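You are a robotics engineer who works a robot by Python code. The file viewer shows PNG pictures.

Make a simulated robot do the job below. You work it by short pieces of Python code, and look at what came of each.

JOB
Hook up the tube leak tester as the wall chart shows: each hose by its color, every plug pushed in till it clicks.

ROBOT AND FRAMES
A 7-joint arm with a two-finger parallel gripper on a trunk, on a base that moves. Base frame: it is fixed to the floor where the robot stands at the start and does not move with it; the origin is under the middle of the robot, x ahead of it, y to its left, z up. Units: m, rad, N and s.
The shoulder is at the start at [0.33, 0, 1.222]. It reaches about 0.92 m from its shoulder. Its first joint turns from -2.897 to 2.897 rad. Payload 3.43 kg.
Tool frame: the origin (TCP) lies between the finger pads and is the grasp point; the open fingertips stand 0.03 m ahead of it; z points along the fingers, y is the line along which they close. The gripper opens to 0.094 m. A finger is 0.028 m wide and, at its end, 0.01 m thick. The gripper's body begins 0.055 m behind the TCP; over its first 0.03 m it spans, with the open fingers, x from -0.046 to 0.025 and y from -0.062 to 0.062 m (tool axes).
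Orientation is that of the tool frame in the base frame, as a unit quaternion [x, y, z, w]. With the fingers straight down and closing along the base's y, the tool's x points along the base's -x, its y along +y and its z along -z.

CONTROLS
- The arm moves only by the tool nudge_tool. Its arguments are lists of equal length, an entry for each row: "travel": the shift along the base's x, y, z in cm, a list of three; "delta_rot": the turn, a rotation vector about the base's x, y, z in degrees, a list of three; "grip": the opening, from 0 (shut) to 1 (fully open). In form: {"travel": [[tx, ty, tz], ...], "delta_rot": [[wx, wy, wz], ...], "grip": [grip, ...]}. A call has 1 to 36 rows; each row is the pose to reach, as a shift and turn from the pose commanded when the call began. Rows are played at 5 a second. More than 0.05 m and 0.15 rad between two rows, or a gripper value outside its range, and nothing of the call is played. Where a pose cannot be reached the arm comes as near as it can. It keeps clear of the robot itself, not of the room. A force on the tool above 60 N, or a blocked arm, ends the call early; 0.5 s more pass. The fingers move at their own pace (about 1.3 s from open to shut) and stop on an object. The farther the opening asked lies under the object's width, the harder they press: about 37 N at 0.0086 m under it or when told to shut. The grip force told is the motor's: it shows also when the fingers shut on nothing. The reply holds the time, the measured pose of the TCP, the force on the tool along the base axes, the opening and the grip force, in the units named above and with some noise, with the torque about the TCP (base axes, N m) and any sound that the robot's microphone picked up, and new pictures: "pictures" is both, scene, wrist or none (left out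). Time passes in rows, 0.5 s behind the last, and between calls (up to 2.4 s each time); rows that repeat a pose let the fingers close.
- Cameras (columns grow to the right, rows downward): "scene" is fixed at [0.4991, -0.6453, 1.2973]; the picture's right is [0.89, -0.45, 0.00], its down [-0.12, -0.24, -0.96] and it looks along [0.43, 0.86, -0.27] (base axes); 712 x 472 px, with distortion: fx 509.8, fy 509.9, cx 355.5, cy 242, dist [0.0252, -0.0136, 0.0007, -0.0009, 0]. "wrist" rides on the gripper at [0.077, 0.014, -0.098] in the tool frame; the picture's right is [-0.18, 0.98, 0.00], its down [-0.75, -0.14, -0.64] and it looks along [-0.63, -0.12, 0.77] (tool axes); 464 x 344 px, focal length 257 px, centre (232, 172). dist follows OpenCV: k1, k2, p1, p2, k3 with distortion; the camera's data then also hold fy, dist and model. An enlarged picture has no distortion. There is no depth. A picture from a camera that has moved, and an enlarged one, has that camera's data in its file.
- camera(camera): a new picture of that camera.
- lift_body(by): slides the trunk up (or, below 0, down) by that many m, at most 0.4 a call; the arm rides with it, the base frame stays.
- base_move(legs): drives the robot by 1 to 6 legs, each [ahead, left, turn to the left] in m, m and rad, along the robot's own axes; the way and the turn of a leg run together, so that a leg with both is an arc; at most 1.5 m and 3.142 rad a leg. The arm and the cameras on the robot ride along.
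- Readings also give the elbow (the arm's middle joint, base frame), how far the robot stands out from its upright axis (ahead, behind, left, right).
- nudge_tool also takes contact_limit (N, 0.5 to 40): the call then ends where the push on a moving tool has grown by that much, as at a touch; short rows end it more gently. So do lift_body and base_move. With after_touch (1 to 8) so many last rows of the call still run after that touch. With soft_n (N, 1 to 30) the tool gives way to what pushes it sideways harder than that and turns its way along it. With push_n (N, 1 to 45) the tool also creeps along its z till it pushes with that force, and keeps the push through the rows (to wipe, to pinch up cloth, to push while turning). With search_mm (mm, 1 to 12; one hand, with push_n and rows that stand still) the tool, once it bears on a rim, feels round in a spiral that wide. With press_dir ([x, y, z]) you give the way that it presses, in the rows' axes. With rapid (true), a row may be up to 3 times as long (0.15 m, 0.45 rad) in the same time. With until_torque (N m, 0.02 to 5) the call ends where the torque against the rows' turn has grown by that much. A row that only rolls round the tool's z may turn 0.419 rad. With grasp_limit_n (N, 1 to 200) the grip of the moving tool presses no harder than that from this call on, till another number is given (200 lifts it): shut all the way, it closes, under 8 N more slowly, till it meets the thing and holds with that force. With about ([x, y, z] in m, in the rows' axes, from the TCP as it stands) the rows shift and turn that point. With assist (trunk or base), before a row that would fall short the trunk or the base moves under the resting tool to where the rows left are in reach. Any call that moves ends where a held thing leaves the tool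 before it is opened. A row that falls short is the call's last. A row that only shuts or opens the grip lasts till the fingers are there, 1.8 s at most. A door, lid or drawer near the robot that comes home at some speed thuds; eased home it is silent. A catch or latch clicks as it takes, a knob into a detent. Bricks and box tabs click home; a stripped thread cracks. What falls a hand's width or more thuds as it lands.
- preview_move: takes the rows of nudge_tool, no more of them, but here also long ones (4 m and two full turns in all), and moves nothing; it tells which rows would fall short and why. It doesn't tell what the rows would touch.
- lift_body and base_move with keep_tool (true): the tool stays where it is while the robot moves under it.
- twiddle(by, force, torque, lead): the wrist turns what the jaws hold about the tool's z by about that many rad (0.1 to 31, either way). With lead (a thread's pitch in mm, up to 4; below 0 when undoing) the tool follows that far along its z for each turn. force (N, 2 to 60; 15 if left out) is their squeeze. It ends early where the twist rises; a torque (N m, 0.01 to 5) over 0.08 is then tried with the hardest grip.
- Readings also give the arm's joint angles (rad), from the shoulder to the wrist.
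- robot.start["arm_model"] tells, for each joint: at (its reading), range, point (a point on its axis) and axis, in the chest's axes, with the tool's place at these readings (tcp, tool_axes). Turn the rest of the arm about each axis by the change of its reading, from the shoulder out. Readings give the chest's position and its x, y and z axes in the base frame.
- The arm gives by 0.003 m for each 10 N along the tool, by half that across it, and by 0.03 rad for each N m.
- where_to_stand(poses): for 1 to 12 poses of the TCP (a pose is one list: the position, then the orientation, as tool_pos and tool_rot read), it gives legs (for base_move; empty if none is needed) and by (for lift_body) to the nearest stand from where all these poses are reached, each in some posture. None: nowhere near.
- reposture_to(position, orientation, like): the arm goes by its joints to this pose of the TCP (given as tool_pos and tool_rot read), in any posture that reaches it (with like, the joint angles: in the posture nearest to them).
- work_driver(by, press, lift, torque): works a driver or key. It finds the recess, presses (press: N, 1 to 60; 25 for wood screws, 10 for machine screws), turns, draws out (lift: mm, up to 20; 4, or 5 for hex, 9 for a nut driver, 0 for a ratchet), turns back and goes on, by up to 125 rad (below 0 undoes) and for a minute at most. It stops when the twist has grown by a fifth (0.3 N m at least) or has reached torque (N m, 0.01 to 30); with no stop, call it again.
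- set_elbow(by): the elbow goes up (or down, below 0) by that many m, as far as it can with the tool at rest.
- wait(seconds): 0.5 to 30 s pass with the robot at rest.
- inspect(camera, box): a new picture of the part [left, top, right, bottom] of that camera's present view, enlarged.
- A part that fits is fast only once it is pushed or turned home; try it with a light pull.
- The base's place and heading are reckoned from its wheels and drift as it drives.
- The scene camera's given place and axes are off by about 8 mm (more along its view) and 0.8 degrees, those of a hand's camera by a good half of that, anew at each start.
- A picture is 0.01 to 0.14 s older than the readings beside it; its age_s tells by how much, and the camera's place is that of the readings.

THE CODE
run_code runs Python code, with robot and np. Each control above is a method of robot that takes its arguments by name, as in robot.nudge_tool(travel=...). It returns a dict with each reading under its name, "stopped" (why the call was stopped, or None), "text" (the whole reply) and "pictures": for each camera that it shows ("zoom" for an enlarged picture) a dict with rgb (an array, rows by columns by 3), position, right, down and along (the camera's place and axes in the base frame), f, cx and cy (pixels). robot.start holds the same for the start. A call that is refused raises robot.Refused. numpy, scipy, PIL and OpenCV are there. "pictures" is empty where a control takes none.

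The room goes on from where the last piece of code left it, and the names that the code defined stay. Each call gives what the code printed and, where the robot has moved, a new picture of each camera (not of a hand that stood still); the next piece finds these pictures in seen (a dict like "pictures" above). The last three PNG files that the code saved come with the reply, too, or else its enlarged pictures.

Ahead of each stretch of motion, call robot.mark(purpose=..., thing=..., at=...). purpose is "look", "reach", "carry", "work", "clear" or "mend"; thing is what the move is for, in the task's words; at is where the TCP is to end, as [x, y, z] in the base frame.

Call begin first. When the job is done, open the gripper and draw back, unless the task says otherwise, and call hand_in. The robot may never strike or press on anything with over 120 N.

Request:
begin()

```text
The code runs in /workdir/runs/start0.
clock: 0.0
tool_pos: [0.6378, 0.1486, 1.2607]
tool_rot: [0.0, 1.0, 0.0, 0.0]
wrist_force: [-0.4, 0.0, -0.7]
moment: [-0.03, -0.01, -0.01]
gripper_width: 0.094
gripper_force: 0.1
joint angles: [0.497, 1.766, -1.018, 1.901, -1.173, 2.011, -1.592]
elbow: [0.6629, -0.1452, 1.3135]
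trunk travel left (down, up): [-0.417, 0.193]
robot x, y, heading: [0.0027, 0.0009, 0.003]
stands out: [0.764, 0.45, 0.312, 0.291]
chest position: [0.3301, 0.0, 1.2217]
chest axes: [[1.0, 0.0, -0.0002], [0.0, 1.0, 0.0], [0.0002, 0.0, 1.0]]
at 0 s; pictures: scene, wrist
```

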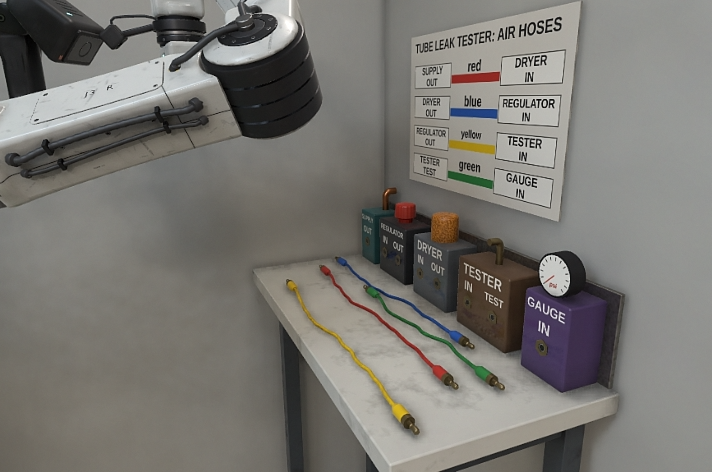

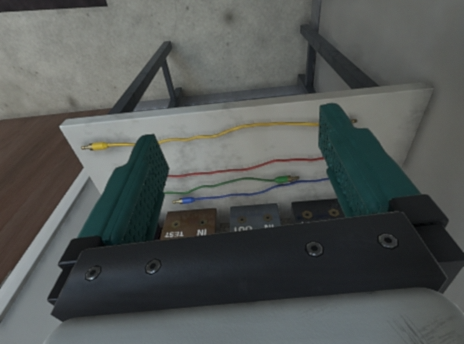

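```python
from PIL import Image
import json
print({k:v for k,v in robot.start.items() if k not in('pictures','text')})
for k,p in robot.start['pictures'].items():
    print(k,{a:b for a,b in p.items() if a!='rgb'})
def save(p,name):
    Image.fromarray(np.asarray(p['rgb']).astype(np.uint8)).save(name)
z1=robot.inspect(camera='scene',box=[400,0,600,230])['pictures']['zoom']
z2=robot.inspect(camera='scene',box=[340,170,640,400])['pictures']['zoom']
z3=robot.inspect(camera='scene',box=[240,230,540,460])['pictures']['zoom']
for i,z in enumerate([z1,z2,z3]):
    save(z,f'z{i}.png'); print(z['rgb'].shape,{a:b for a,b in z.items() if a!='rgb'})
```

```text
{'stopped': None, 'clock': 0.0, 'tool_pos': [0.6378, 0.1486, 1.2607], 'tool_rot': [0.0, 1.0, 0.0, 0.0], 'wrist_force': [-0.4, 0.0, -0.7], 'moment': [-0.03, -0.01, -0.01], 'gripper_width': 0.094, 'gripper_force': 0.1, 'joint angles': [0.497, 1.766, -1.018, 1.901, -1.173, 2.011, -1.592], 'elbow': [0.6629, -0.1452, 1.3135], 'trunk travel left (down, up)': [-0.417, 0.193], 'robot x, y, heading': [0.0027, 0.0009, 0.003], 'stands out': [0.764, 0.45, 0.312, 0.291], 'chest position': [0.3301, 0.0, 1.2217], 'chest axes': [[1.0, 0.0, -0.0002], [0.0, 1.0, 0.0], [0.0002, 0.0, 1.0]], 'arm_model': {'at': [0.49742, 1.76662, -1.017, 1.90014, -1.17234, 2.00992, -1.59261], 'range': [[-2.86234, 2.86234], [-1.15192, 2.16421], [-2.56563, 2.56563], [0.03491, 2.56563], [-2.86234, 2.86234], [-2.00713, 2.00713], [-3.00197, 3.00197]], 'point': [[-0.0003, 0.0, 0.1003], [-0.0003, 0.0, 0.0003], [0.0957, -0.0521, 0.022], [0.3314, -0.1438, 0.0919], [0.3679, -0.0555, 0.1499], [0.3078, 0.1484, 0.245], [0.3078, 0.1484, 0.175]], 'axis': [[0.0002, 0.0, -1.0], [-0.4771, -0.8788, -0.0001], [0.862, -0.468, 0.1948], [-0.3966, -0.3832, 0.8342], [0.0201, 0.9049, 0.4252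], [-0.9998, 0.0221, 0.0], [0.0, 0.0, -1.0]], 'slides': [False, False, False, False, False, False, False], 'tcp': [0.3078, 0.1484, 0.04], 'tool_axes': [[-1.0, 0.0004, 0.0], [0.0004, 1.0, 0.0], [0.0, 0.0, -1.0]]}}
scene {'position': array([ 0.4991, -0.6453,  1.2973]), 'right': array([ 0.8928, -0.4505,  0.    ]), 'down': array([-0.1198, -0.2375, -0.964 ]), 'along': array([ 0.4342,  0.8606, -0.266 ]), 'f': 509.8, 'cx': 355.5, 'cy': 242.0, 'fy': 509.9, 'dist': array([ 0.0252, -0.0136,  0.0007, -0.0009,  0.    ]), 'model': 'radial', 'age_s': 0.102}
wrist {'position': array([0.5622, 0.1623, 1.3605]), 'right': array([ 0.1833,  0.983 , -0.0011]), 'down': array([ 0.7547, -0.1401,  0.641 ]), 'along': array([ 0.63  , -0.1184, -0.7676]), 'f': 257.0, 'cx': 232.0, 'cy': 172.0, 'age_s': 0.033}
(475, 712, 3) {'position': array([ 0.4991, -0.6453,  1.2973]), 'right': array([ 0.8928, -0.4505,  0.    ]), 'down': array([-0.1198, -0.2375, -0.964 ]), 'along': array([ 0.4342,  0.8606, -0.266 ]), 'f': 1056.5, 'cx': 57.6, 'cy': 499.3, 'age_s': 0.102}
(475, 712, 3) {'position': array([ 0.4991, -0.6453,  1.2973]), 'right': array([ 0.8928, -0.4505,  0.    ]), 'down': array([-0.1198, -0.2375, -0.964 ]), 'along': array([ 0.4342,  0.8606, -0.266 ]), 'f': 1054.5, 'cx': 79.2, 'cy': 148.7, 'age_s': 0.102}
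(475, 712, 3) {'position': array([ 0.4991, -0.6453,  1.2973]), 'right': array([ 0.8928, -0.4505,  0.    ]), 'down': array([-0.1198, -0.2375, -0.964 ]), 'along': array([ 0.4342,  0.8606, -0.266 ]), 'f': 1057.2, 'cx': 284.5, 'cy': 24.8, 'age_s': 0.102}
at 0 s; pictures: z0.png, z1.png, z2.png
```

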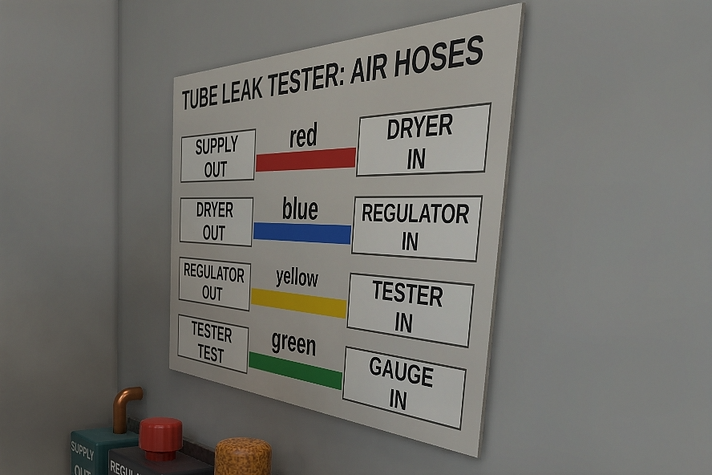

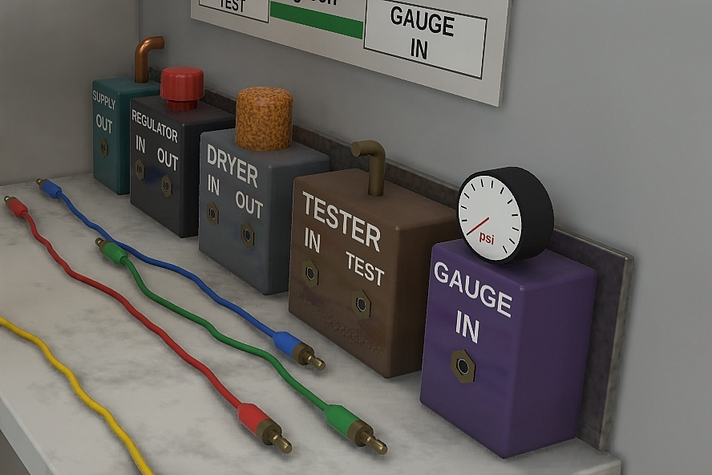

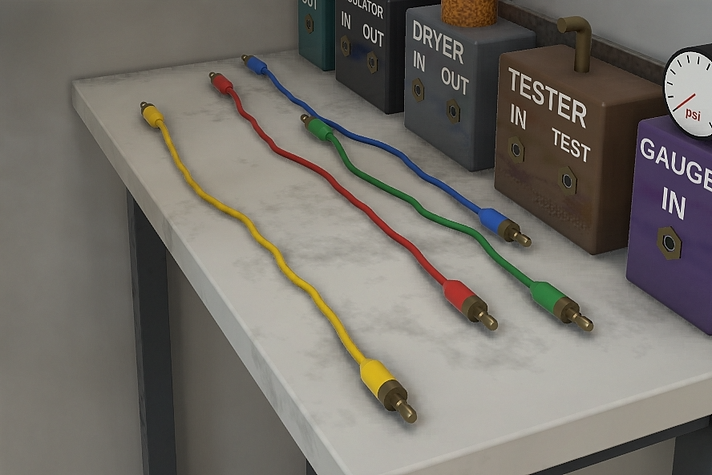

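```python
def zoom(cam,box,name=None):
    z=robot.inspect(camera=cam,box=box)['pictures']['zoom']
    if name: save(z,name)
    return z
w0=zoom('wrist',[40,70,250,227],'z0.png')
w1=zoom('wrist',[230,70,440,227],'z1.png')
w2=zoom('wrist',[150,130,350,280],'z2.png')
for z in (w0,w1,w2): print(z['rgb'].shape,{a:b for a,b in z.items() if a!='rgb'})
```

```text
(344, 464, 3) {'position': array([0.5622, 0.1623, 1.3605]), 'right': array([ 0.1833,  0.983 , -0.0011]), 'down': array([ 0.7547, -0.1401,  0.641 ]), 'along': array([ 0.63  , -0.1184, -0.7676]), 'f': 563.1, 'cx': 422.6, 'cy': 223.5, 'age_s': 0.033}
(344, 464, 3) {'position': array([0.5622, 0.1623, 1.3605]), 'right': array([ 0.1833,  0.983 , -0.0011]), 'down': array([ 0.7547, -0.1401,  0.641 ]), 'along': array([ 0.63  , -0.1184, -0.7676]), 'f': 563.1, 'cx': 6.3, 'cy': 223.5, 'age_s': 0.033}
(344, 464, 3) {'position': array([0.5622, 0.1623, 1.3605]), 'right': array([ 0.1833,  0.983 , -0.0011]), 'down': array([ 0.7547, -0.1401,  0.641 ]), 'along': array([ 0.63  , -0.1184, -0.7676]), 'f': 589.4, 'cx': 190.7, 'cy': 96.3, 'age_s': 0.033}
at 0 s; pictures: z0.png, z1.png, z2.png
```

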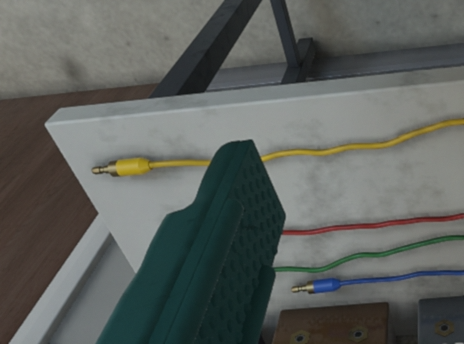

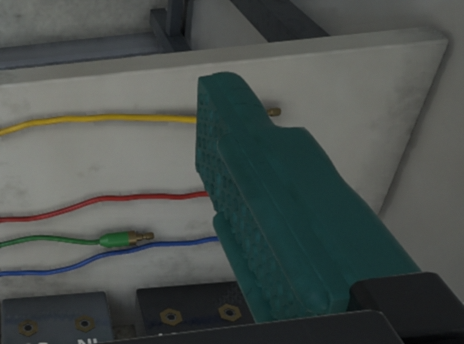

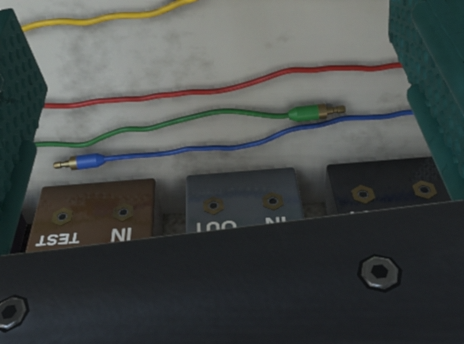

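```python
s0=zoom('scene',[350,195,470,275],'z0.png')
s1=zoom('scene',[400,245,520,325],'z1.png')
s2=zoom('scene',[450,290,570,370],'z2.png')
for z in (s0,s1,s2): print(z['rgb'].shape,{a:b for a,b in z.items() if a in('f','cx','cy')})
```

```text
(475, 712, 3) {'f': 3023.3, 'cx': 32.9, 'cy': 278.8}
(475, 712, 3) {'f': 3026.4, 'cx': -263.7, 'cy': -17.6}
(475, 712, 3) {'f': 3029.5, 'cx': -559.6, 'cy': -283.9}
at 0 s; pictures: z0.png, z1.png, z2.png
```

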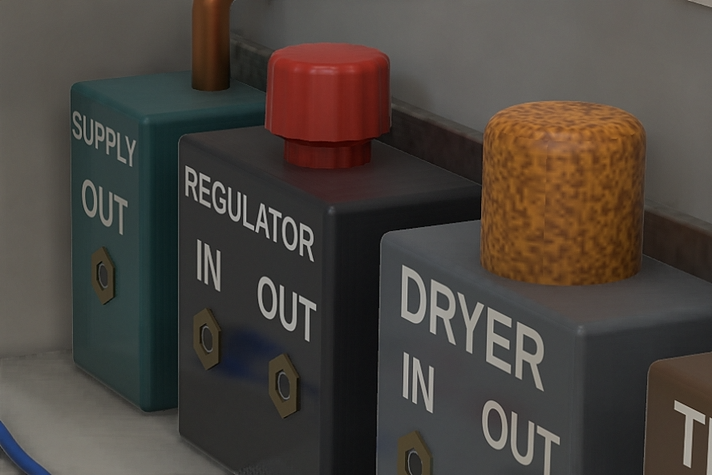

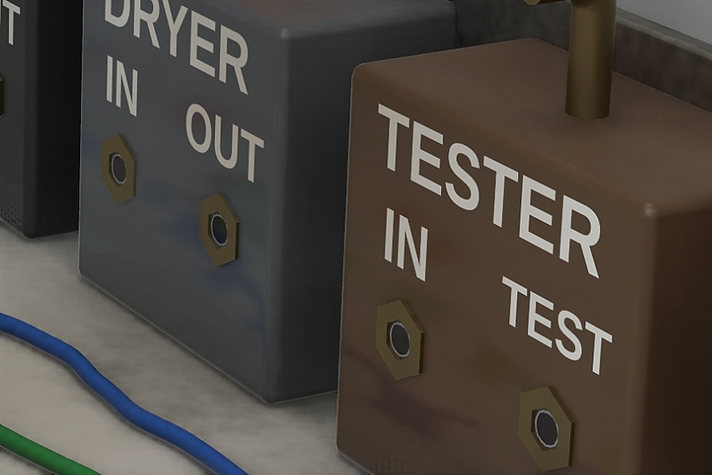

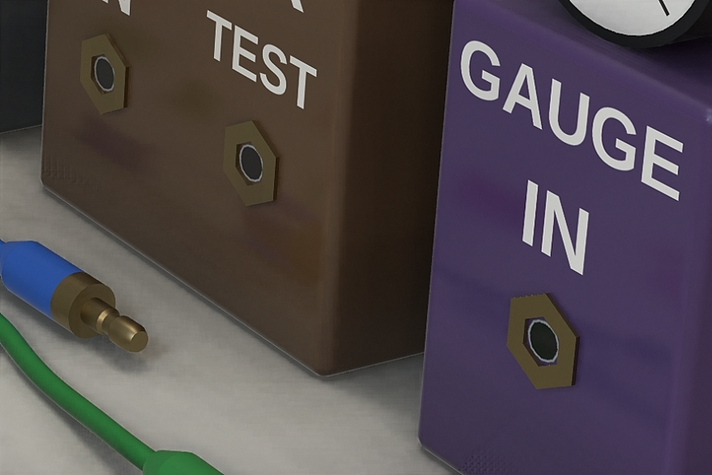

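```python
def big(z,name,k=2):
    im=Image.fromarray(np.asarray(z['rgb']).astype(np.uint8))
    im=im.resize((im.width*k,im.height*k),Image.BICUBIC); im.save(name)
wa=zoom('wrist',[160,185,240,245]); big(wa,'z0.png')
wb=zoom('wrist',[222,170,302,230]); big(wb,'z1.png')
wc=zoom('wrist',[270,165,350,225]); big(wc,'z2.png')
for z in (wa,wb,wc): print(z['rgb'].shape,{a:b for a,b in z.items() if a in('f','cx','cy')})
```

```text
(344, 464, 3) {'f': 1473.5, 'cx': 415.5, 'cy': -74.5}
(344, 464, 3) {'f': 1473.5, 'cx': 60.0, 'cy': 11.5}
(344, 464, 3) {'f': 1473.5, 'cx': -215.2, 'cy': 40.1}
at 0 s; pictures: z0.png, z1.png, z2.png
```

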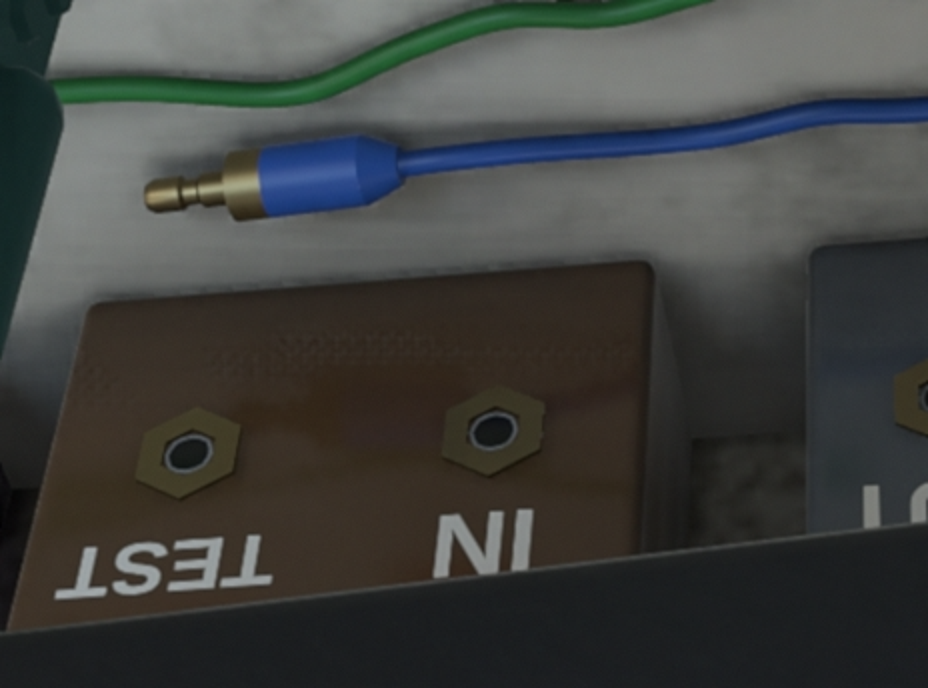

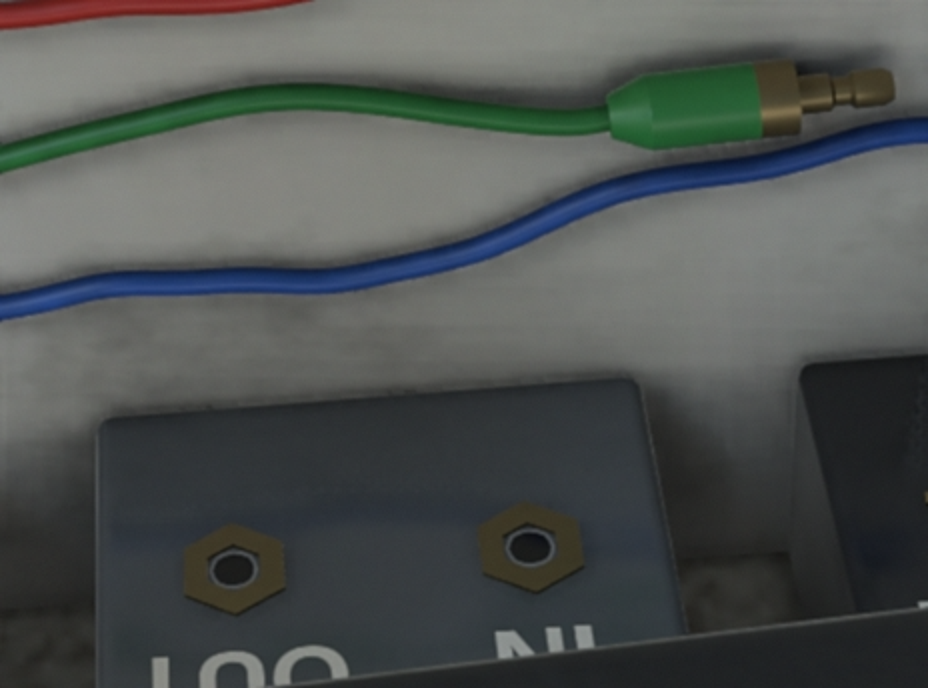

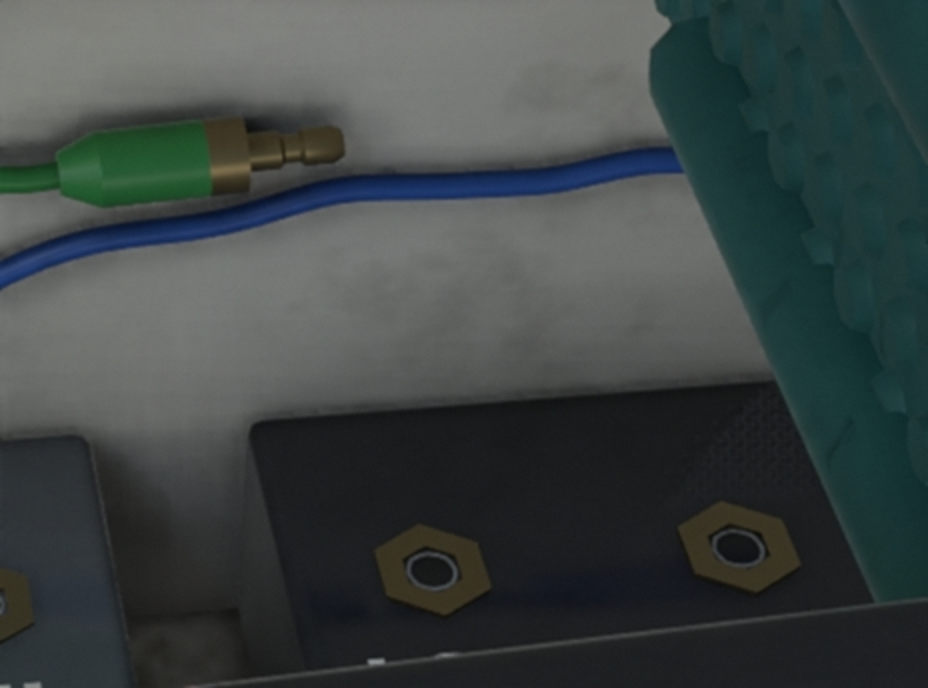

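```python
import cv2
from scipy.spatial.transform import Rotation as Rot
np.set_printoptions(precision=4,suppress=True,linewidth=160)
def ray(p,u,v):
    if 'dist' in p:
        K=np.array([[p['f'],0,p['cx']],[0,p['fy'],p['cy']],[0,0,1]])
        x,y=cv2.undistortPoints(np.array([[[u,v]]],float),K,np.array(p['dist']))[0,0]
    else:
        x=(u-p['cx'])/p['f'];y=(v-p['cy'])/p['f']
    d=p['right']*x+p['down']*y+p['along']
    return np.array(p['position']),d/np.linalg.norm(d)
def proj(p,X):
    d=np.array(X)-p['position']
    return np.array([p['cx']+p['f']*(d@p['right'])/(d@p['along']),p['cy']+p['f']*(d@p['down'])/(d@p['along'])])
def tri(rays):
    A=np.zeros((3,3));b=np.zeros(3)
    for o,d in rays:
        M=np.eye(3)-np.outer(d,d);A+=M;b+=M@o
    X=np.linalg.solve(A,b)
    return X,[float(np.linalg.norm(np.cross(X-o,d))) for o,d in rays]
def onplane(r,ax,val):
    o,d=r;return o+d*(val-o[ax])/d[ax]
obs={
'REG_IN':[(s0,207,339),(wc,738/2,547/2)],
'REG_OUT':[(s0,284.5,385.5),(wc,432/2,570/2)],
'DRY_IN':[(s1,119,167.5),(wb,531/2,547/2)],
'DRY_OUT':[(s1,219.5,229),(wb,234/2,569/2)],
'TES_IN':[(s1,400,339),(wa,492/2,431/2)],
'TES_TEST':[(s1,547,428),(wa,189/2,453/2)],
'blueTipR':[(s2,139,341),(wa,146/2,196/2)],
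}
for k,v in obs.items():
    print(k,*tri([ray(*a) for a in v]))
S=robot.start['pictures']['scene'];W=robot.start['pictures']['wrist']
print('corner far',tri([ray(z3,73,81),ray(w1,447,39)]))
print('yellow tip',tri([ray(z3,410,416),ray(w0,92,171)]))
print('tester bottom',tri([ray(s2,323,376),ray(wa,88/2,303/2)]))
print('dryer bottom',tri([ray(s1,270,404),ray(wb,100/2,420/2)]))
```

```text
REG_IN [1.053  0.31   0.9667] [0.003213371820178906, 0.003213371820178889]
REG_OUT [1.0507 0.2497 0.9654] [0.0032809967051181314, 0.0032809967051183352]
DRY_IN [1.0463 0.1581 0.9641] [0.003331115320274755, 0.0033311153202746843]
DRY_OUT [1.0434 0.0963 0.9628] [0.003242848205481319, 0.0032428482054812882]
TES_IN [ 1.0383 -0.0002  0.9614] [0.003080162074437279, 0.0030801620744372307]
TES_TEST [ 1.0351 -0.0666  0.9602] [0.003134053666122566, 0.003134053666122406]
blueTipR [ 0.9968 -0.0708  0.9185] [0.002294644878291612, 0.0022946448782912372]
corner far (array([0.7985, 0.477 , 0.9183]), [0.0013379817953013138, 0.001337981795301148])
yellow tip (array([ 0.8041, -0.2042,  0.9159]), [0.0010347758371213565, 0.001034775837121267])
tester bottom (array([ 1.0354, -0.0993,  0.9119]), [0.002830616889585641, 0.002830616889585649])
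dryer bottom (array([1.0447, 0.0673, 0.9142]), [0.0027190579785334383, 0.0027190579785332895])
at 0 s; pictures: none, as the robot has not moved
```

```python
s3=zoom('scene',[275,240,395,320],'z0.png')
s4=zoom('scene',[410,320,530,400],'z1.png')
s5=zoom('scene',[340,370,460,450],'z2.png')
```

```text
at 0 s; pictures: z0.png, z1.png, z2.png
```

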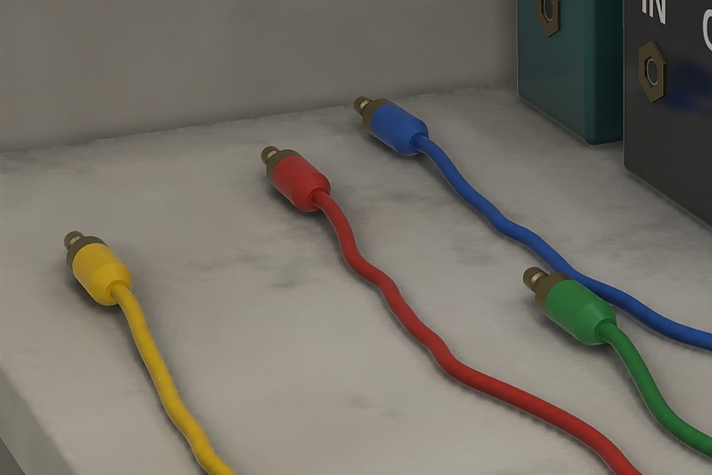

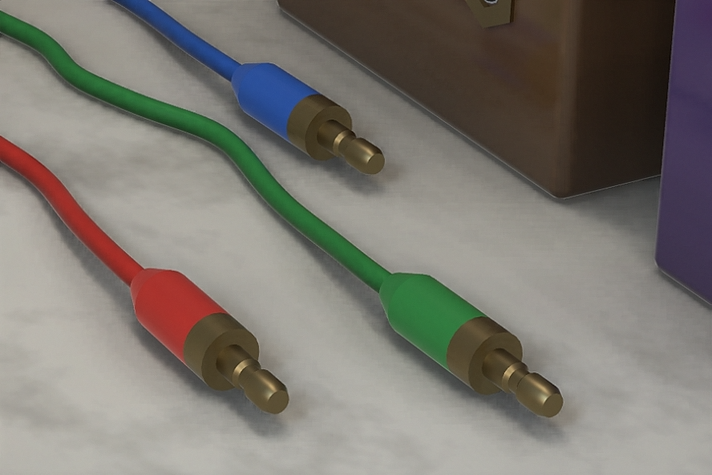

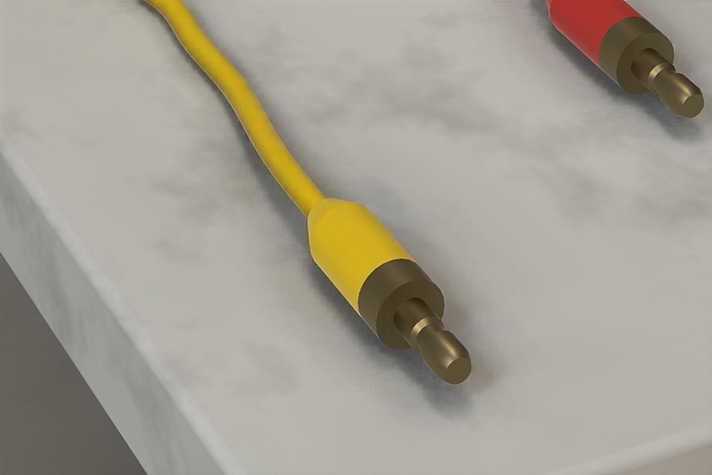

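```python
from scipy.optimize import least_squares
obs.update({
'cornerFar':[(z3,73,81),(w1,447,39)],
'yelTipR':[(s5,458,371),(w0,91.5,171)],
'grnTipL':[(s3,533,276),(wb,894/2,86/2)],
'grnBackL':[(s3,606,332),(wb,609/2,117/2)],
'yelTipL':[(s3,72,239),(w1,281,111)],
'cornerNear':[(S,380,471),(w0,47,123)],
})
obs.pop('cornerNear')
def adj(p,c):
    R=Rot.from_rotvec(c[3:]).as_matrix();q=dict(p)
    q['position']=p['position']+c[:3]
    for k in('right','down','along'):q[k]=R@p[k]
    return q
names=list(obs)
X0=np.array([tri([ray(*a) for a in obs[k]])[0] for k in names])
def res(x):
    cs,cw=x[:6],x[6:12];X=x[14:].reshape(-1,3);zp,zt=x[12:14]
    r=list(cs[:3]/0.006)+list(cs[3:]/0.009)+list(cw[:3]/0.003)+list(cw[3:]/0.005)
    for k,P in zip(names,X):
        for (p,u,v),c,s in zip(obs[k],(cs,cw),(0.0004,0.001)):
            r+=list((proj(adj(p,c),P)-[u,v])/p['f']/s/(3 if 'corner' in k else 1))
        if '_' in k: r.append((P[2]-zp)/0.0005)
        if 'Tip' in k or 'Back' in k: r.append((P[2]-zt)/0.0007)
    return np.array(r)
sol=least_squares(res,np.r_[np.zeros(12),0.963,0.919,X0.ravel()])
print(sol.cost,sol.x[:14]);CS=sol.x[:6];CW=sol.x[6:12];ZP,ZT=sol.x[12:14]
for k,P in zip(names,sol.x[14:].reshape(-1,3)):print(k,P)
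def sc(p,u,v,z): return onplane(ray(adj(p,CS),u,v),2,z)
def wr(p,u,v,z): return onplane(ray(adj(p,CW),u,v),2,z)
print('SUP',sc(s0,103,276,ZP),'GAU',sc(s2,543,341,ZP))
pl={'blueL':(s3,360,103,420,142),'redL':(s3,268,154,319,197),'yelL':(s3,72,239,118,291),'grnL':(s3,533,276,606,332),
'blueR':(s4,375,163,240,76),'redR':(s4,278,402,141,281),'grnR':(s4,552,405,390,286),'yelR':(s5,458,371,322,214)}
for k,(p,a,b,c,d) in pl.items():
    t=sc(p,a,b,ZT);bk=sc(p,c,d,ZT);print(k,t,bk,np.linalg.norm(t-bk),np.degrees(np.arctan2(*(t-bk)[1::-1])))
# plug profile
pts=[wr(wb,u/2,v/2,ZT) for u,v in[(894,86),(799,97),(757,101),(645,112),(609,117)]]
print([np.linalg.norm(a-pts[0]) for a in pts])
d=np.linalg.norm(pts[2]-wb['position']);print('dia',75/2/wb['f']*d,'nipple',36/2/wb['f']*d,'hose',26/2/wb['f']*d)
print('table',sc(S,618,396,ZT-.009),sc(S,254,269,ZT-.009),wr(w0,47,123,ZT-.009),sc(s3,510,86,ZT-.009))
r=ray(adj(S,CS),385,100);print('room corner',[onplane(r,0,x) for x in(1.15,1.17,1.19)])
```

```text
5.695032253121478 [ 0.0095 -0.0001 -0.0053 -0.0021  0.0136 -0.0063 -0.0024  0.      0.0013  0.0027 -0.0039 -0.0034  0.95    0.9075]
REG_IN [1.0728 0.3166 0.9501]
REG_OUT [1.0685 0.2532 0.95  ]
DRY_IN [1.0614 0.1579 0.9501]
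DRY_OUT [1.0566 0.094  0.95  ]
TES_IN [ 1.0489 -0.0051  0.95  ]
TES_TEST [ 1.044  -0.0728  0.9499]
blueTipR [ 1.005  -0.0766  0.9078]
cornerFar [0.8134 0.494  0.899 ]
yelTipR [ 0.8082 -0.2124  0.9077]
grnTipL [0.9822 0.2449 0.9073]
grnBackL [0.9792 0.1867 0.9073]
yelTipL [0.8514 0.3606 0.9074]
SUP [1.0805 0.4151 0.95  ] GAU [ 1.0344 -0.1843  0.95  ]
blueL [1.014  0.4585 0.9075] [1.0132 0.3995 0.9075] 0.059028638576727695 89.20285485865388
redL [0.9534 0.4153 0.9075] [0.95   0.3582 0.9075] 0.057192974989157895 86.58800463264362
yelL [0.8509 0.3599 0.9075] [0.847  0.3016 0.9075] 0.0583521976831913 86.18559062701256
grnL [0.9819 0.2443 0.9075] [0.9786 0.1857 0.9075] 0.058616269741135894 86.74004234882771
blueR [ 1.0054 -0.0759  0.9075] [ 1.0059 -0.0167  0.9075] 0.05921142243347687 -90.44636583250985
redR [ 0.91   -0.1569  0.9075] [ 0.9143 -0.0971  0.9075] 0.05997378948176071 -94.13390095558943
grnR [ 0.9645 -0.1876  0.9075] [ 0.9669 -0.1281  0.9075] 0.05947116491471112 -92.30065603909055
yelR [ 0.8083 -0.2122  0.9075] [ 0.8124 -0.1532  0.9075] 0.05916807130290028 -93.99298240172091
[np.float64(0.0), np.float64(0.019294764227961822), np.float64(0.02786043912409691), np.float64(0.05080290186748648), np.float64(0.05822233004984462)]
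dia 0.01575640305814806 nipple 0.007563073467911068 hose 0.00546221972682466
table [ 1.0985 -0.2626  0.8985] [0.8162 0.4965 0.8985] [ 0.7563 -0.2307  0.8985] [1.0936 0.4746 0.8985]
room corner [array([1.15  , 0.4512, 1.2836]), array([1.17  , 0.4854, 1.2834]), array([1.19  , 0.5196, 1.2831])]
at 0 s; pictures: none, as the robot has not moved
```

```python
from PIL import ImageDraw
def pose(r): return np.array(r['tool_pos']),Rot.from_quat(r['tool_rot']).as_matrix()
P0,R0=pose(robot.start)
wz=zoom('wrist',[40,120,200,280]); wy=zoom('wrist',[290,90,450,250])
for z,s,n in((wz,-1,'z0.png'),(wy,1,'z1.png')):
    im=Image.fromarray(np.clip(z['rgb']*1.8,0,255).astype(np.uint8)).resize((928,688),Image.BICUBIC);d=ImageDraw.Draw(im)
    for x in(-.014,.014):
        for y in(.047,.057):
            for zz in(0.03,0.02,0,-.055):
                u,v=proj(z,P0+R0@[x,s*y,zz])*2;d.ellipse([u-2,v-2,u+2,v+2],fill='red' if y<.05 else 'yellow')
    im.save(n)
n_=np.array([np.cos(np.radians(-4.3)),np.sin(np.radians(-4.3)),0])
def onface(r,off=0):
    o,d=r;return o+d*((np.array([1.0566,0.094,0.95])-o)@n_+off)/(d@n_)
for k,(p,u,v) in {'testerTop':(s1,650,208),'testerTopL':(s1,355,66),'testerBot':(s2,323,376),'dryTop':(s0,580,330),'regTop':(s0,333,210),'supTop':(s0,145,120),'supTopL':(s0,73,83),'gauTop':(z2,512,280),'dialTop':(z2,490,170)}.items():
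    print(k,onface(ray(adj(p,CS),u,v)))
zoom('scene',[0,0,360,240],'z2.png');
```

```text
testerTop [ 1.0415 -0.107   1.0244]
testerTopL [1.0513 0.024  1.0246]
testerBot [ 1.0415 -0.1074  0.9027]
dryTop [1.0542 0.0616 1.0241]
regTop [1.066  0.2186 1.0247]
supTop [1.0777 0.3743 1.0247]
supTopL [1.083  0.4453 1.0257]
gauTop [ 1.0332 -0.2172  1.0258]
dialTop [ 1.0353 -0.1897  1.0911]
at 0 s; pictures: z0.png, z1.png, z2.png
```

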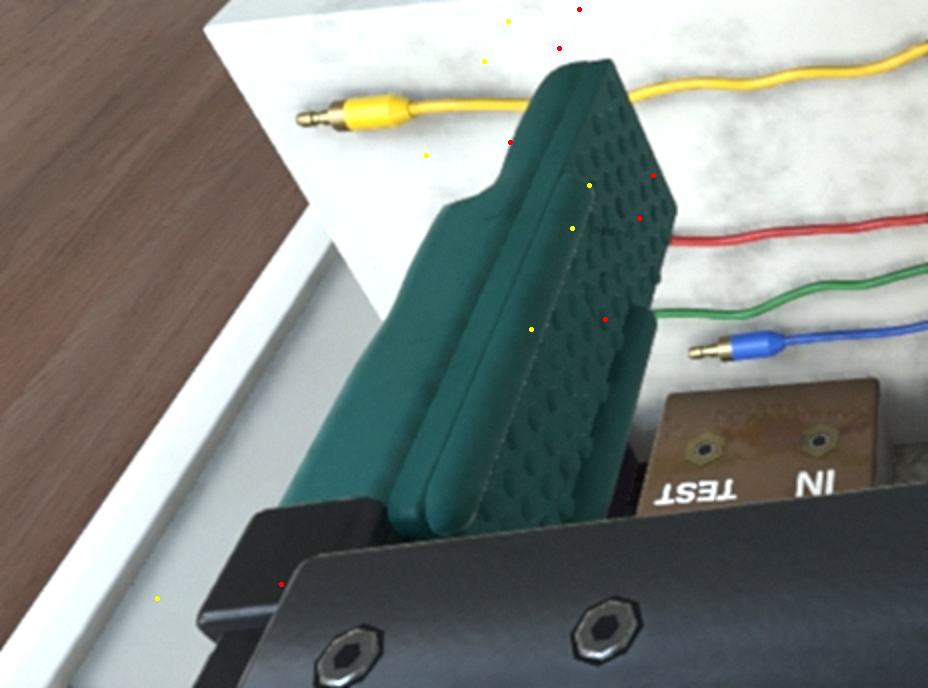

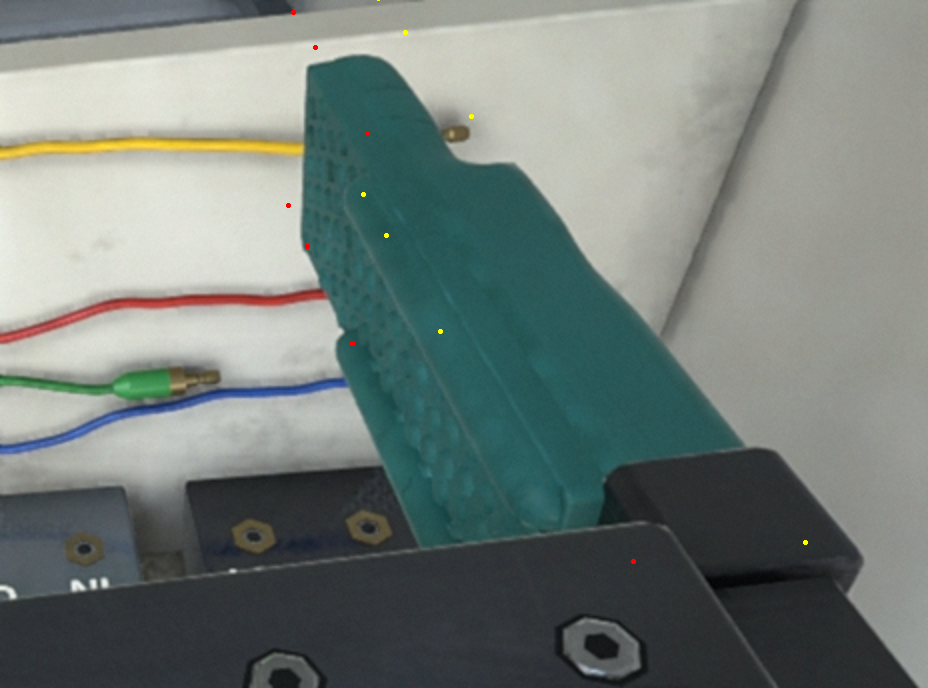

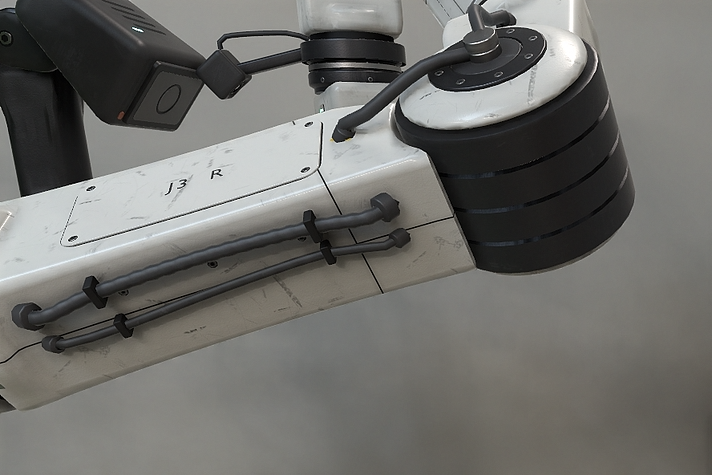

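```python
def toolray(p,P,R,u,v):
    o,d=ray(p,u,v);return R.T@(o-P),R.T@d
for z,s,pts in((wz,-1,[(610,60),(677,210),(570,175),(440,530),(655,312)]),(wy,1,[(308,67),(302,240),(352,185),(340,338)])):
    for u,v in pts: print(s,onplane(toolray(z,P0,R0,u/2,v/2),1,s*.047),onplane(toolray(z,P0,R0,u/2,v/2),1,s*.045))
print(R0.T@(W['position']-P0),R0.T@W['right'],R0.T@W['down'],R0.T@W['along'])
AM=robot.start['arm_model']
q_at=np.array(AM['at']);QR=np.array(AM['range']);PT=np.array(AM['point']);AX=np.array(AM['axis']);AX/=np.linalg.norm(AX,axis=1)[:,None]
def fk(q,allp=False):
    R=np.eye(3);t=np.zeros(3);pts=[]
    for i in range(7):
        pts.append(R@PT[i]+t)
        Ri=Rot.from_rotvec(AX[i]*(q[i]-q_at[i])).as_matrix()
        t=t+R@(PT[i]-Ri@PT[i]);R=R@Ri
    P=R@AM['tcp']+t;Rt=R@np.array(AM['tool_axes']).T
    return (P,Rt,np.array(pts)) if allp else (P,Rt)
def Rz(a):return Rot.from_euler('z',a,degrees=True).as_matrix()
def Ry(a):return Rot.from_euler('y',a,degrees=True).as_matrix()
def Rx(a):return Rot.from_euler('x',a,degrees=True).as_matrix()
RD=np.diag([-1.,1,-1])
def ori(head,pitch,roll=0): return Rz(head)@Rx(roll)@Ry(-pitch)@RD
print(ori(0,20))
def Q(R):return list(Rot.from_matrix(R).as_quat())
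poses=[[1.013,0.41,0.93]+Q(ori(89,20)),[1.01,-0.03,0.93]+Q(ori(-90,20)),[0.81,-0.17,0.93]+Q(ori(-94,20)),[0.85,0.31,0.93]+Q(ori(86,20)),[1.06,0.415,0.97]+Q(ori(-4.4,20)),[1.02,-0.184,0.97]+Q(ori(-4.4,20))]
print(robot.where_to_stand(poses=poses)['text'])
```

```text
-1 [ 0.0047 -0.047   0.0323] [ 0.0071 -0.045   0.0279]
-1 [-0.0228 -0.047   0.0325] [-0.0195 -0.045   0.0282]
-1 [ 0.0029 -0.047   0.0084] [ 0.0053 -0.045   0.0048]
-1 [ 0.0001 -0.047  -0.0409] [ 0.0025 -0.045  -0.0428]
-1 [-0.0248 -0.047   0.0122] [-0.0215 -0.045   0.0085]
1 [0.0103 0.047  0.0228] [0.0142 0.045  0.0154]
1 [-0.0148  0.047   0.0228] [-0.0094  0.045   0.0154]
1 [0.0054 0.047  0.0039] [ 0.0096  0.045  -0.0023]
1 [-0.0169  0.047   0.0046] [-0.0113  0.045  -0.0017]
[ 0.0756  0.0137 -0.0998] [-0.1833  0.983   0.0011] [-0.7547 -0.1401 -0.641 ] [-0.63   -0.1184  0.7676]
[[-0.9397  0.      0.342 ]
 [ 0.      1.      0.    ]
 [-0.342   0.     -0.9397]]
legs: [[0.225, 0.075, 0.0]]
by: 0.0
at 0 s; pictures: scene, wrist
```

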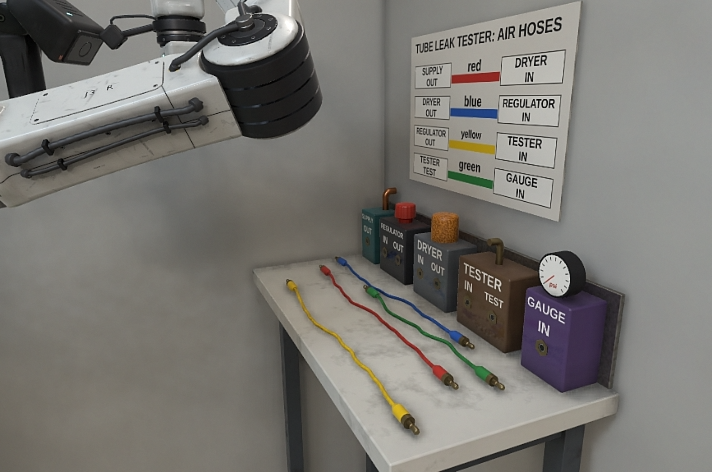

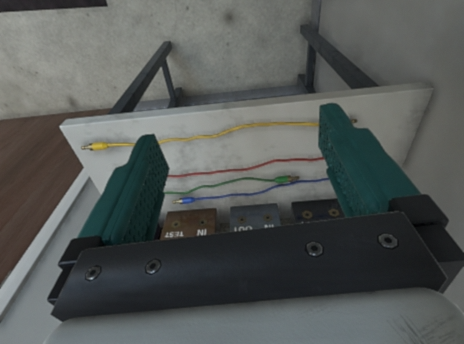

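```python
def jac(q):
    P,R=fk(q);J=np.zeros((6,7))
    for i in range(7):
        d=q.copy();d[i]+=1e-5;P2,R2=fk(d)
        J[:3,i]=(P2-P)/1e-5;J[3:,i]=Rot.from_matrix(R2@R.T).as_rotvec()/1e-5
    return J
def ik(P,R,q0,ez=None):
    def f(q):
        p,r,pts=fk(q,True)
        e=np.r_[(p-P)*100,Rot.from_matrix(r@R.T).as_rotvec()*30,(q-q0)*0.02]
        return e if ez is None else np.r_[e,(pts[3,2]-ez)*3]
    s=least_squares(f,np.clip(q0,QR[:,0]+1e-3,QR[:,1]-1e-3),bounds=(QR[:,0],QR[:,1]))
    return s.x,np.linalg.norm(s.fun[:6])
keys=[('grnR',[0.966,-0.142,0.932],-92),('GAU',[1.008,-0.182,0.975],-4.4),('grnL',[0.977,0.15,0.932],87),('TEST',[1.018,-0.07,0.975],-4.4),
('blueL',[1.013,0.412,0.932],89),('REGIN',[1.046,0.319,0.975],-4.4),('blueR',[1.0,-0.03,0.932],-90),('DRYOUT',[1.03,0.096,0.975],-4.4),
('redL',[0.95,0.37,0.932],87),('SUP',[1.054,0.417,0.975],-4.4),('redR',[0.92,-0.05,0.932],-94),('DRYIN',[1.035,0.16,0.975],-4.4),
('yelL',[0.848,0.315,0.932],86),('REGOUT',[1.042,0.255,0.975],-4.4),('yelR',[0.81,-0.166,0.932],-94),('TESIN',[1.022,0,0.975],-4.4)]
for ch in([0.51,0.05,1.2217],[0.51,0.05,1.30]):
    q=np.array([0.9,1.7,-1.1,1.5,2.0,-1.3,2.3]);print(ch)
    for k,P,h in keys:
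        q,e=ik(np.array(P)-ch,ori(h,20),q,0.06);print(k.ljust(7),q.round(2),round(e,3),(fk(q,True)[2][3]+ch).round(2))
```

```text
[0.51, 0.05, 1.2217]
grnR    [ 1.05  1.78 -2.06  2.06  1.34 -1.34  2.64] 0.0 [ 0.72 -0.25  1.28]
GAU     [ 1.32  1.77 -1.94  2.04  1.29 -0.92  0.92] 0.0 [ 0.64 -0.3   1.28]
grnL    [ 0.75  1.77 -2.    2.1   1.64 -0.76 -0.26] 0.0 [ 0.8  -0.17  1.28]
TEST    [ 1.14  1.77 -1.94  2.15  1.18 -1.01  1.23] 0.0 [ 0.7  -0.27  1.28]
blueL   [ 0.04  1.78 -2.08  1.61  1.84 -0.71 -0.13] 0.0 [0.88 0.07 1.28]
REGIN   [ 0.19  1.77 -1.98  1.82  1.3  -1.18  1.79] 0.0 [0.88 0.02 1.28]
blueR   [ 0.78  1.78 -2.06  2.    1.43 -1.37  2.79] 0.0 [ 0.79 -0.19  1.28]
DRYOUT  [ 0.77  1.77 -1.95  2.15  1.15 -1.13  1.59] 0.0 [ 0.8  -0.18  1.28]
redL    [ 0.22  1.78 -2.05  1.95  1.52 -0.71  0.21] 0.0 [0.87 0.   1.28]
SUP     [-0.09  1.78 -2.04  1.53  1.44 -1.15  1.76] 0.0 [0.87 0.12 1.28]
redR    [ 0.96  1.78 -2.05  2.26  1.35 -1.42  2.96] 0.0 [ 0.75 -0.23  1.28]
DRYIN   [ 0.61  1.77 -1.95  2.09  1.18 -1.16  1.68] 0.0 [ 0.83 -0.13  1.28]
yelL    [ 0.39  1.78 -2.09  2.35  1.12 -0.75  0.6 ] 0.0 [ 0.86 -0.06  1.28]
REGOUT  [ 0.36  1.77 -1.96  1.95  1.24 -1.18  1.77] 0.0 [ 0.87 -0.05  1.28]
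yelR    [ 1.43  1.78 -2.11  2.5   1.12 -1.41  2.78] 0.0 [ 0.59 -0.31  1.28]
TESIN   [ 1.    1.77 -1.95  2.18  1.14 -1.06  1.4 ] 0.0 [ 0.74 -0.24  1.28]
[0.51, 0.05, 1.3]
grnR    [ 0.88  1.8  -2.37  1.97  1.29 -1.06  2.75] 0.0 [ 0.76 -0.22  1.36]
GAU     [ 1.19  1.79 -2.24  1.97  1.12 -0.67  1.09] 0.0 [ 0.67 -0.28  1.36]
grnL    [ 0.58  1.8  -2.31  2.02  1.56 -0.46 -0.21] 0.0 [ 0.83 -0.13  1.36]
TEST    [ 1.01  1.79 -2.24  2.08  0.98 -0.77  1.42] 0.0 [ 0.73 -0.25  1.36]
blueL   [-0.17  1.8  -2.44  1.49  2.16 -0.43 -0.32] 0.0 [0.87 0.14 1.36]
REGIN   [ 0.06  1.8  -2.27  1.76  1.27 -0.92  1.92] 0.0 [0.88 0.06 1.36]
blueR   [ 0.61  1.8  -2.37  1.92  1.41 -1.08  2.87] 0.0 [ 0.82 -0.14  1.36]
DRYOUT  [ 0.64  1.8  -2.24  2.08  0.99 -0.9   1.77] 0.0 [ 0.82 -0.15  1.36]
redL    [ 0.05  1.8  -2.38  1.87  1.43 -0.4   0.33] 0.0 [0.88 0.06 1.36]
SUP     [-0.25  1.81 -2.39  1.47  1.53 -0.86  1.84] 0.0 [0.86 0.17 1.36]
redR    [ 0.9   1.66 -2.22  2.17  1.19 -1.34  3.  ] 0.018 [ 0.77 -0.22  1.31]
DRYIN   [ 0.48  1.79 -2.24  2.02  1.04 -0.92  1.85] 0.0 [ 0.85 -0.09  1.36]
yelL    [ 0.21  1.81 -2.45  2.22  0.75 -0.48  0.93] 0.0 [ 0.87 -0.    1.36]
REGOUT  [ 0.24  1.8  -2.25  1.89  1.16 -0.93  1.91] 0.0 [ 0.87 -0.01  1.36]
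yelR    [ 1.23  1.81 -2.45  2.39  0.93 -1.16  2.96] 0.0 [ 0.66 -0.29  1.36]
TESIN   [ 0.87  1.8  -2.25  2.1   0.96 -0.83  1.59] 0.0 [ 0.77 -0.21  1.36]
at 0 s; pictures: none, as the robot has not moved
```

```python
ch=np.array([0.51,0.05,1.2217]);qs=np.array(robot.start['joint angles'])
for tgt,h,ez in(([0.95,-0.13,1.06],-92,0.06),([0.90,-0.08,1.15],-40,0.06),([0.88,0.0,1.15],-4,0.06),([0.88,0.0,1.15],-4,0.0)):
    qe,e=ik(np.array(tgt)-ch,ori(h,20),np.array([1.05,1.78,-2.06,2.06,1.34,-1.34,2.0]),ez);print(qe,e)
    a=fk(qs)[0];b=fk(qe)[0];u=(b-a)/np.linalg.norm(b-a)
    for t in np.linspace(0,1,9):
        p,r,pts=fk(qs+(qe-qs)*t,True);s=np.clip((p-a)@u,0,np.linalg.norm(b-a));print('  ',(p+ch).round(3),(pts[5]+ch).round(3),round(np.linalg.norm(p-a-s*u),3))
```

```text
[ 1.1787  1.738  -1.6252  2.1627  1.4942 -1.7288  2.5754] 1.6513027349131944e-05
   [0.818 0.198 1.261] [0.818 0.199 1.466] 0.0
   [0.77  0.255 1.283] [0.835 0.175 1.46 ] 0.077
   [0.764 0.302 1.349] [0.857 0.151 1.452] 0.146
   [0.828 0.32  1.42 ] [0.883 0.124 1.438] 0.201
   [0.95  0.293 1.441] [0.911 0.093 1.417] 0.243
   [1.07  0.212 1.383] [0.935 0.058 1.387] 0.281
   [1.123 0.094 1.262] [0.952 0.02  1.348] 0.266
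   [ 1.075 -0.031  1.134] [ 0.959 -0.02   1.303] 0.159
   [ 0.95 -0.13  1.06] [ 0.952 -0.06   1.253] 0.0
[ 1.3307  1.702  -1.2643  2.4703  1.5548 -1.7514  1.8264] 2.0559177594814872e-05
   [0.818 0.198 1.261] [0.818 0.199 1.466] 0.0
   [0.758 0.248 1.291] [0.82  0.165 1.467] 0.083
   [0.73  0.284 1.367] [0.825 0.132 1.467] 0.162
   [0.766 0.295 1.453] [0.834 0.102 1.463] 0.221
   [0.861 0.271 1.497] [0.844 0.072 1.453] 0.25
   [0.968 0.21  1.464] [0.853 0.043 1.436] 0.253
   [1.028 0.119 1.362] [0.858 0.015 1.411] 0.228
   [1.002 0.016 1.237] [ 0.857 -0.011  1.379] 0.138
   [ 0.9  -0.08  1.15] [ 0.846 -0.035  1.343] 0.0
[ 1.2836  1.7294 -1.214   2.5656  1.6301 -1.5638  1.3828] 0.9045204279138733
   [0.818 0.198 1.261] [0.818 0.199 1.466] 0.0
   [0.75  0.244 1.29 ] [0.814 0.167 1.469] 0.086
   [0.71  0.278 1.363] [0.815 0.137 1.469] 0.168
   [0.729 0.293 1.447] [0.819 0.11  1.466] 0.227
   [0.808 0.286 1.495] [0.826 0.086 1.457] 0.25
   [0.908 0.25  1.47 ] [0.832 0.063 1.44 ] 0.234
   [0.976 0.185 1.376] [0.835 0.041 1.415] 0.196
   [0.969 0.096 1.251] [0.832 0.022 1.384] 0.124
   [ 0.887 -0.001  1.153] [0.82  0.003 1.347] 0.0
[ 1.2058  1.5415 -1.124   2.5656  1.5995 -1.7858  1.3908] 0.9101221830929773
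   [0.818 0.198 1.261] [0.818 0.199 1.466] 0.0
   [0.75  0.251 1.293] [0.816 0.165 1.467] 0.091
   [0.713 0.283 1.376] [0.818 0.133 1.466] 0.177
   [0.74  0.291 1.467] [0.823 0.103 1.462] 0.239
   [0.826 0.272 1.514] [0.829 0.077 1.451] 0.263
   [0.928 0.23  1.481] [0.835 0.053 1.435] 0.248
   [0.988 0.167 1.377] [0.836 0.033 1.411] 0.207
   [0.971 0.088 1.248] [0.832 0.016 1.381] 0.124
   [ 0.887 -0.001  1.153] [0.82  0.003 1.347] 0.0
at 0 s; pictures: none, as the robot has not moved
```

```python
Pt=np.array([0.75,-0.18,1.09]);Rt=ori(-45,20)
qe,e=ik(Pt-[0.33,0,1.2217],Rt,np.array([1.05,1.78,-2.06,2.06,1.34,-1.34,2.0]),0.06);print(qe,e)
robot.mark(purpose='reach',thing='green hose plug',at=[0.966,-0.142,0.932])
try:
    r=robot.reposture_to(position=list(Pt),orientation=Q(Rt),like=list(qe));print(r['text'])
except robot.Refused as ex: print('refused',ex)
```

```text
[ 1.3771  1.7278 -1.5241  2.3673  1.3726 -1.5647  1.788 ] 1.3714686158454273e-05
clock: 0.8
tool_pos: [0.6381, 0.1486, 1.2604]
tool_rot: [0.0, 1.0, 0.0, 0.0]
wrist_force: [-0.2, -0.3, 0.2]
moment: [-0.04, -0.04, -0.01]
gripper_width: 0.094
gripper_force: 0.0
joint angles: [0.497, 1.766, -1.018, 1.901, -1.173, 2.011, -1.593]
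elbow: [0.6629, -0.1452, 1.3135]
trunk travel left (down, up): [-0.417, 0.193]
robot x, y, heading: [0.0027, 0.0009, 0.003]
stands out: [0.765, 0.45, 0.312, 0.291]
chest position: [0.3301, 0.0, 1.2217]
chest axes: [[1.0, 0.0, -0.0002], [0.0, 1.0, 0.0], [0.0002, 0.0, 1.0]]
stops so far: 1
stopped: the arm was blocked (arm near the robot's body); the commanded pose is now the measured one
at 1 s; pictures: scene, wrist
```

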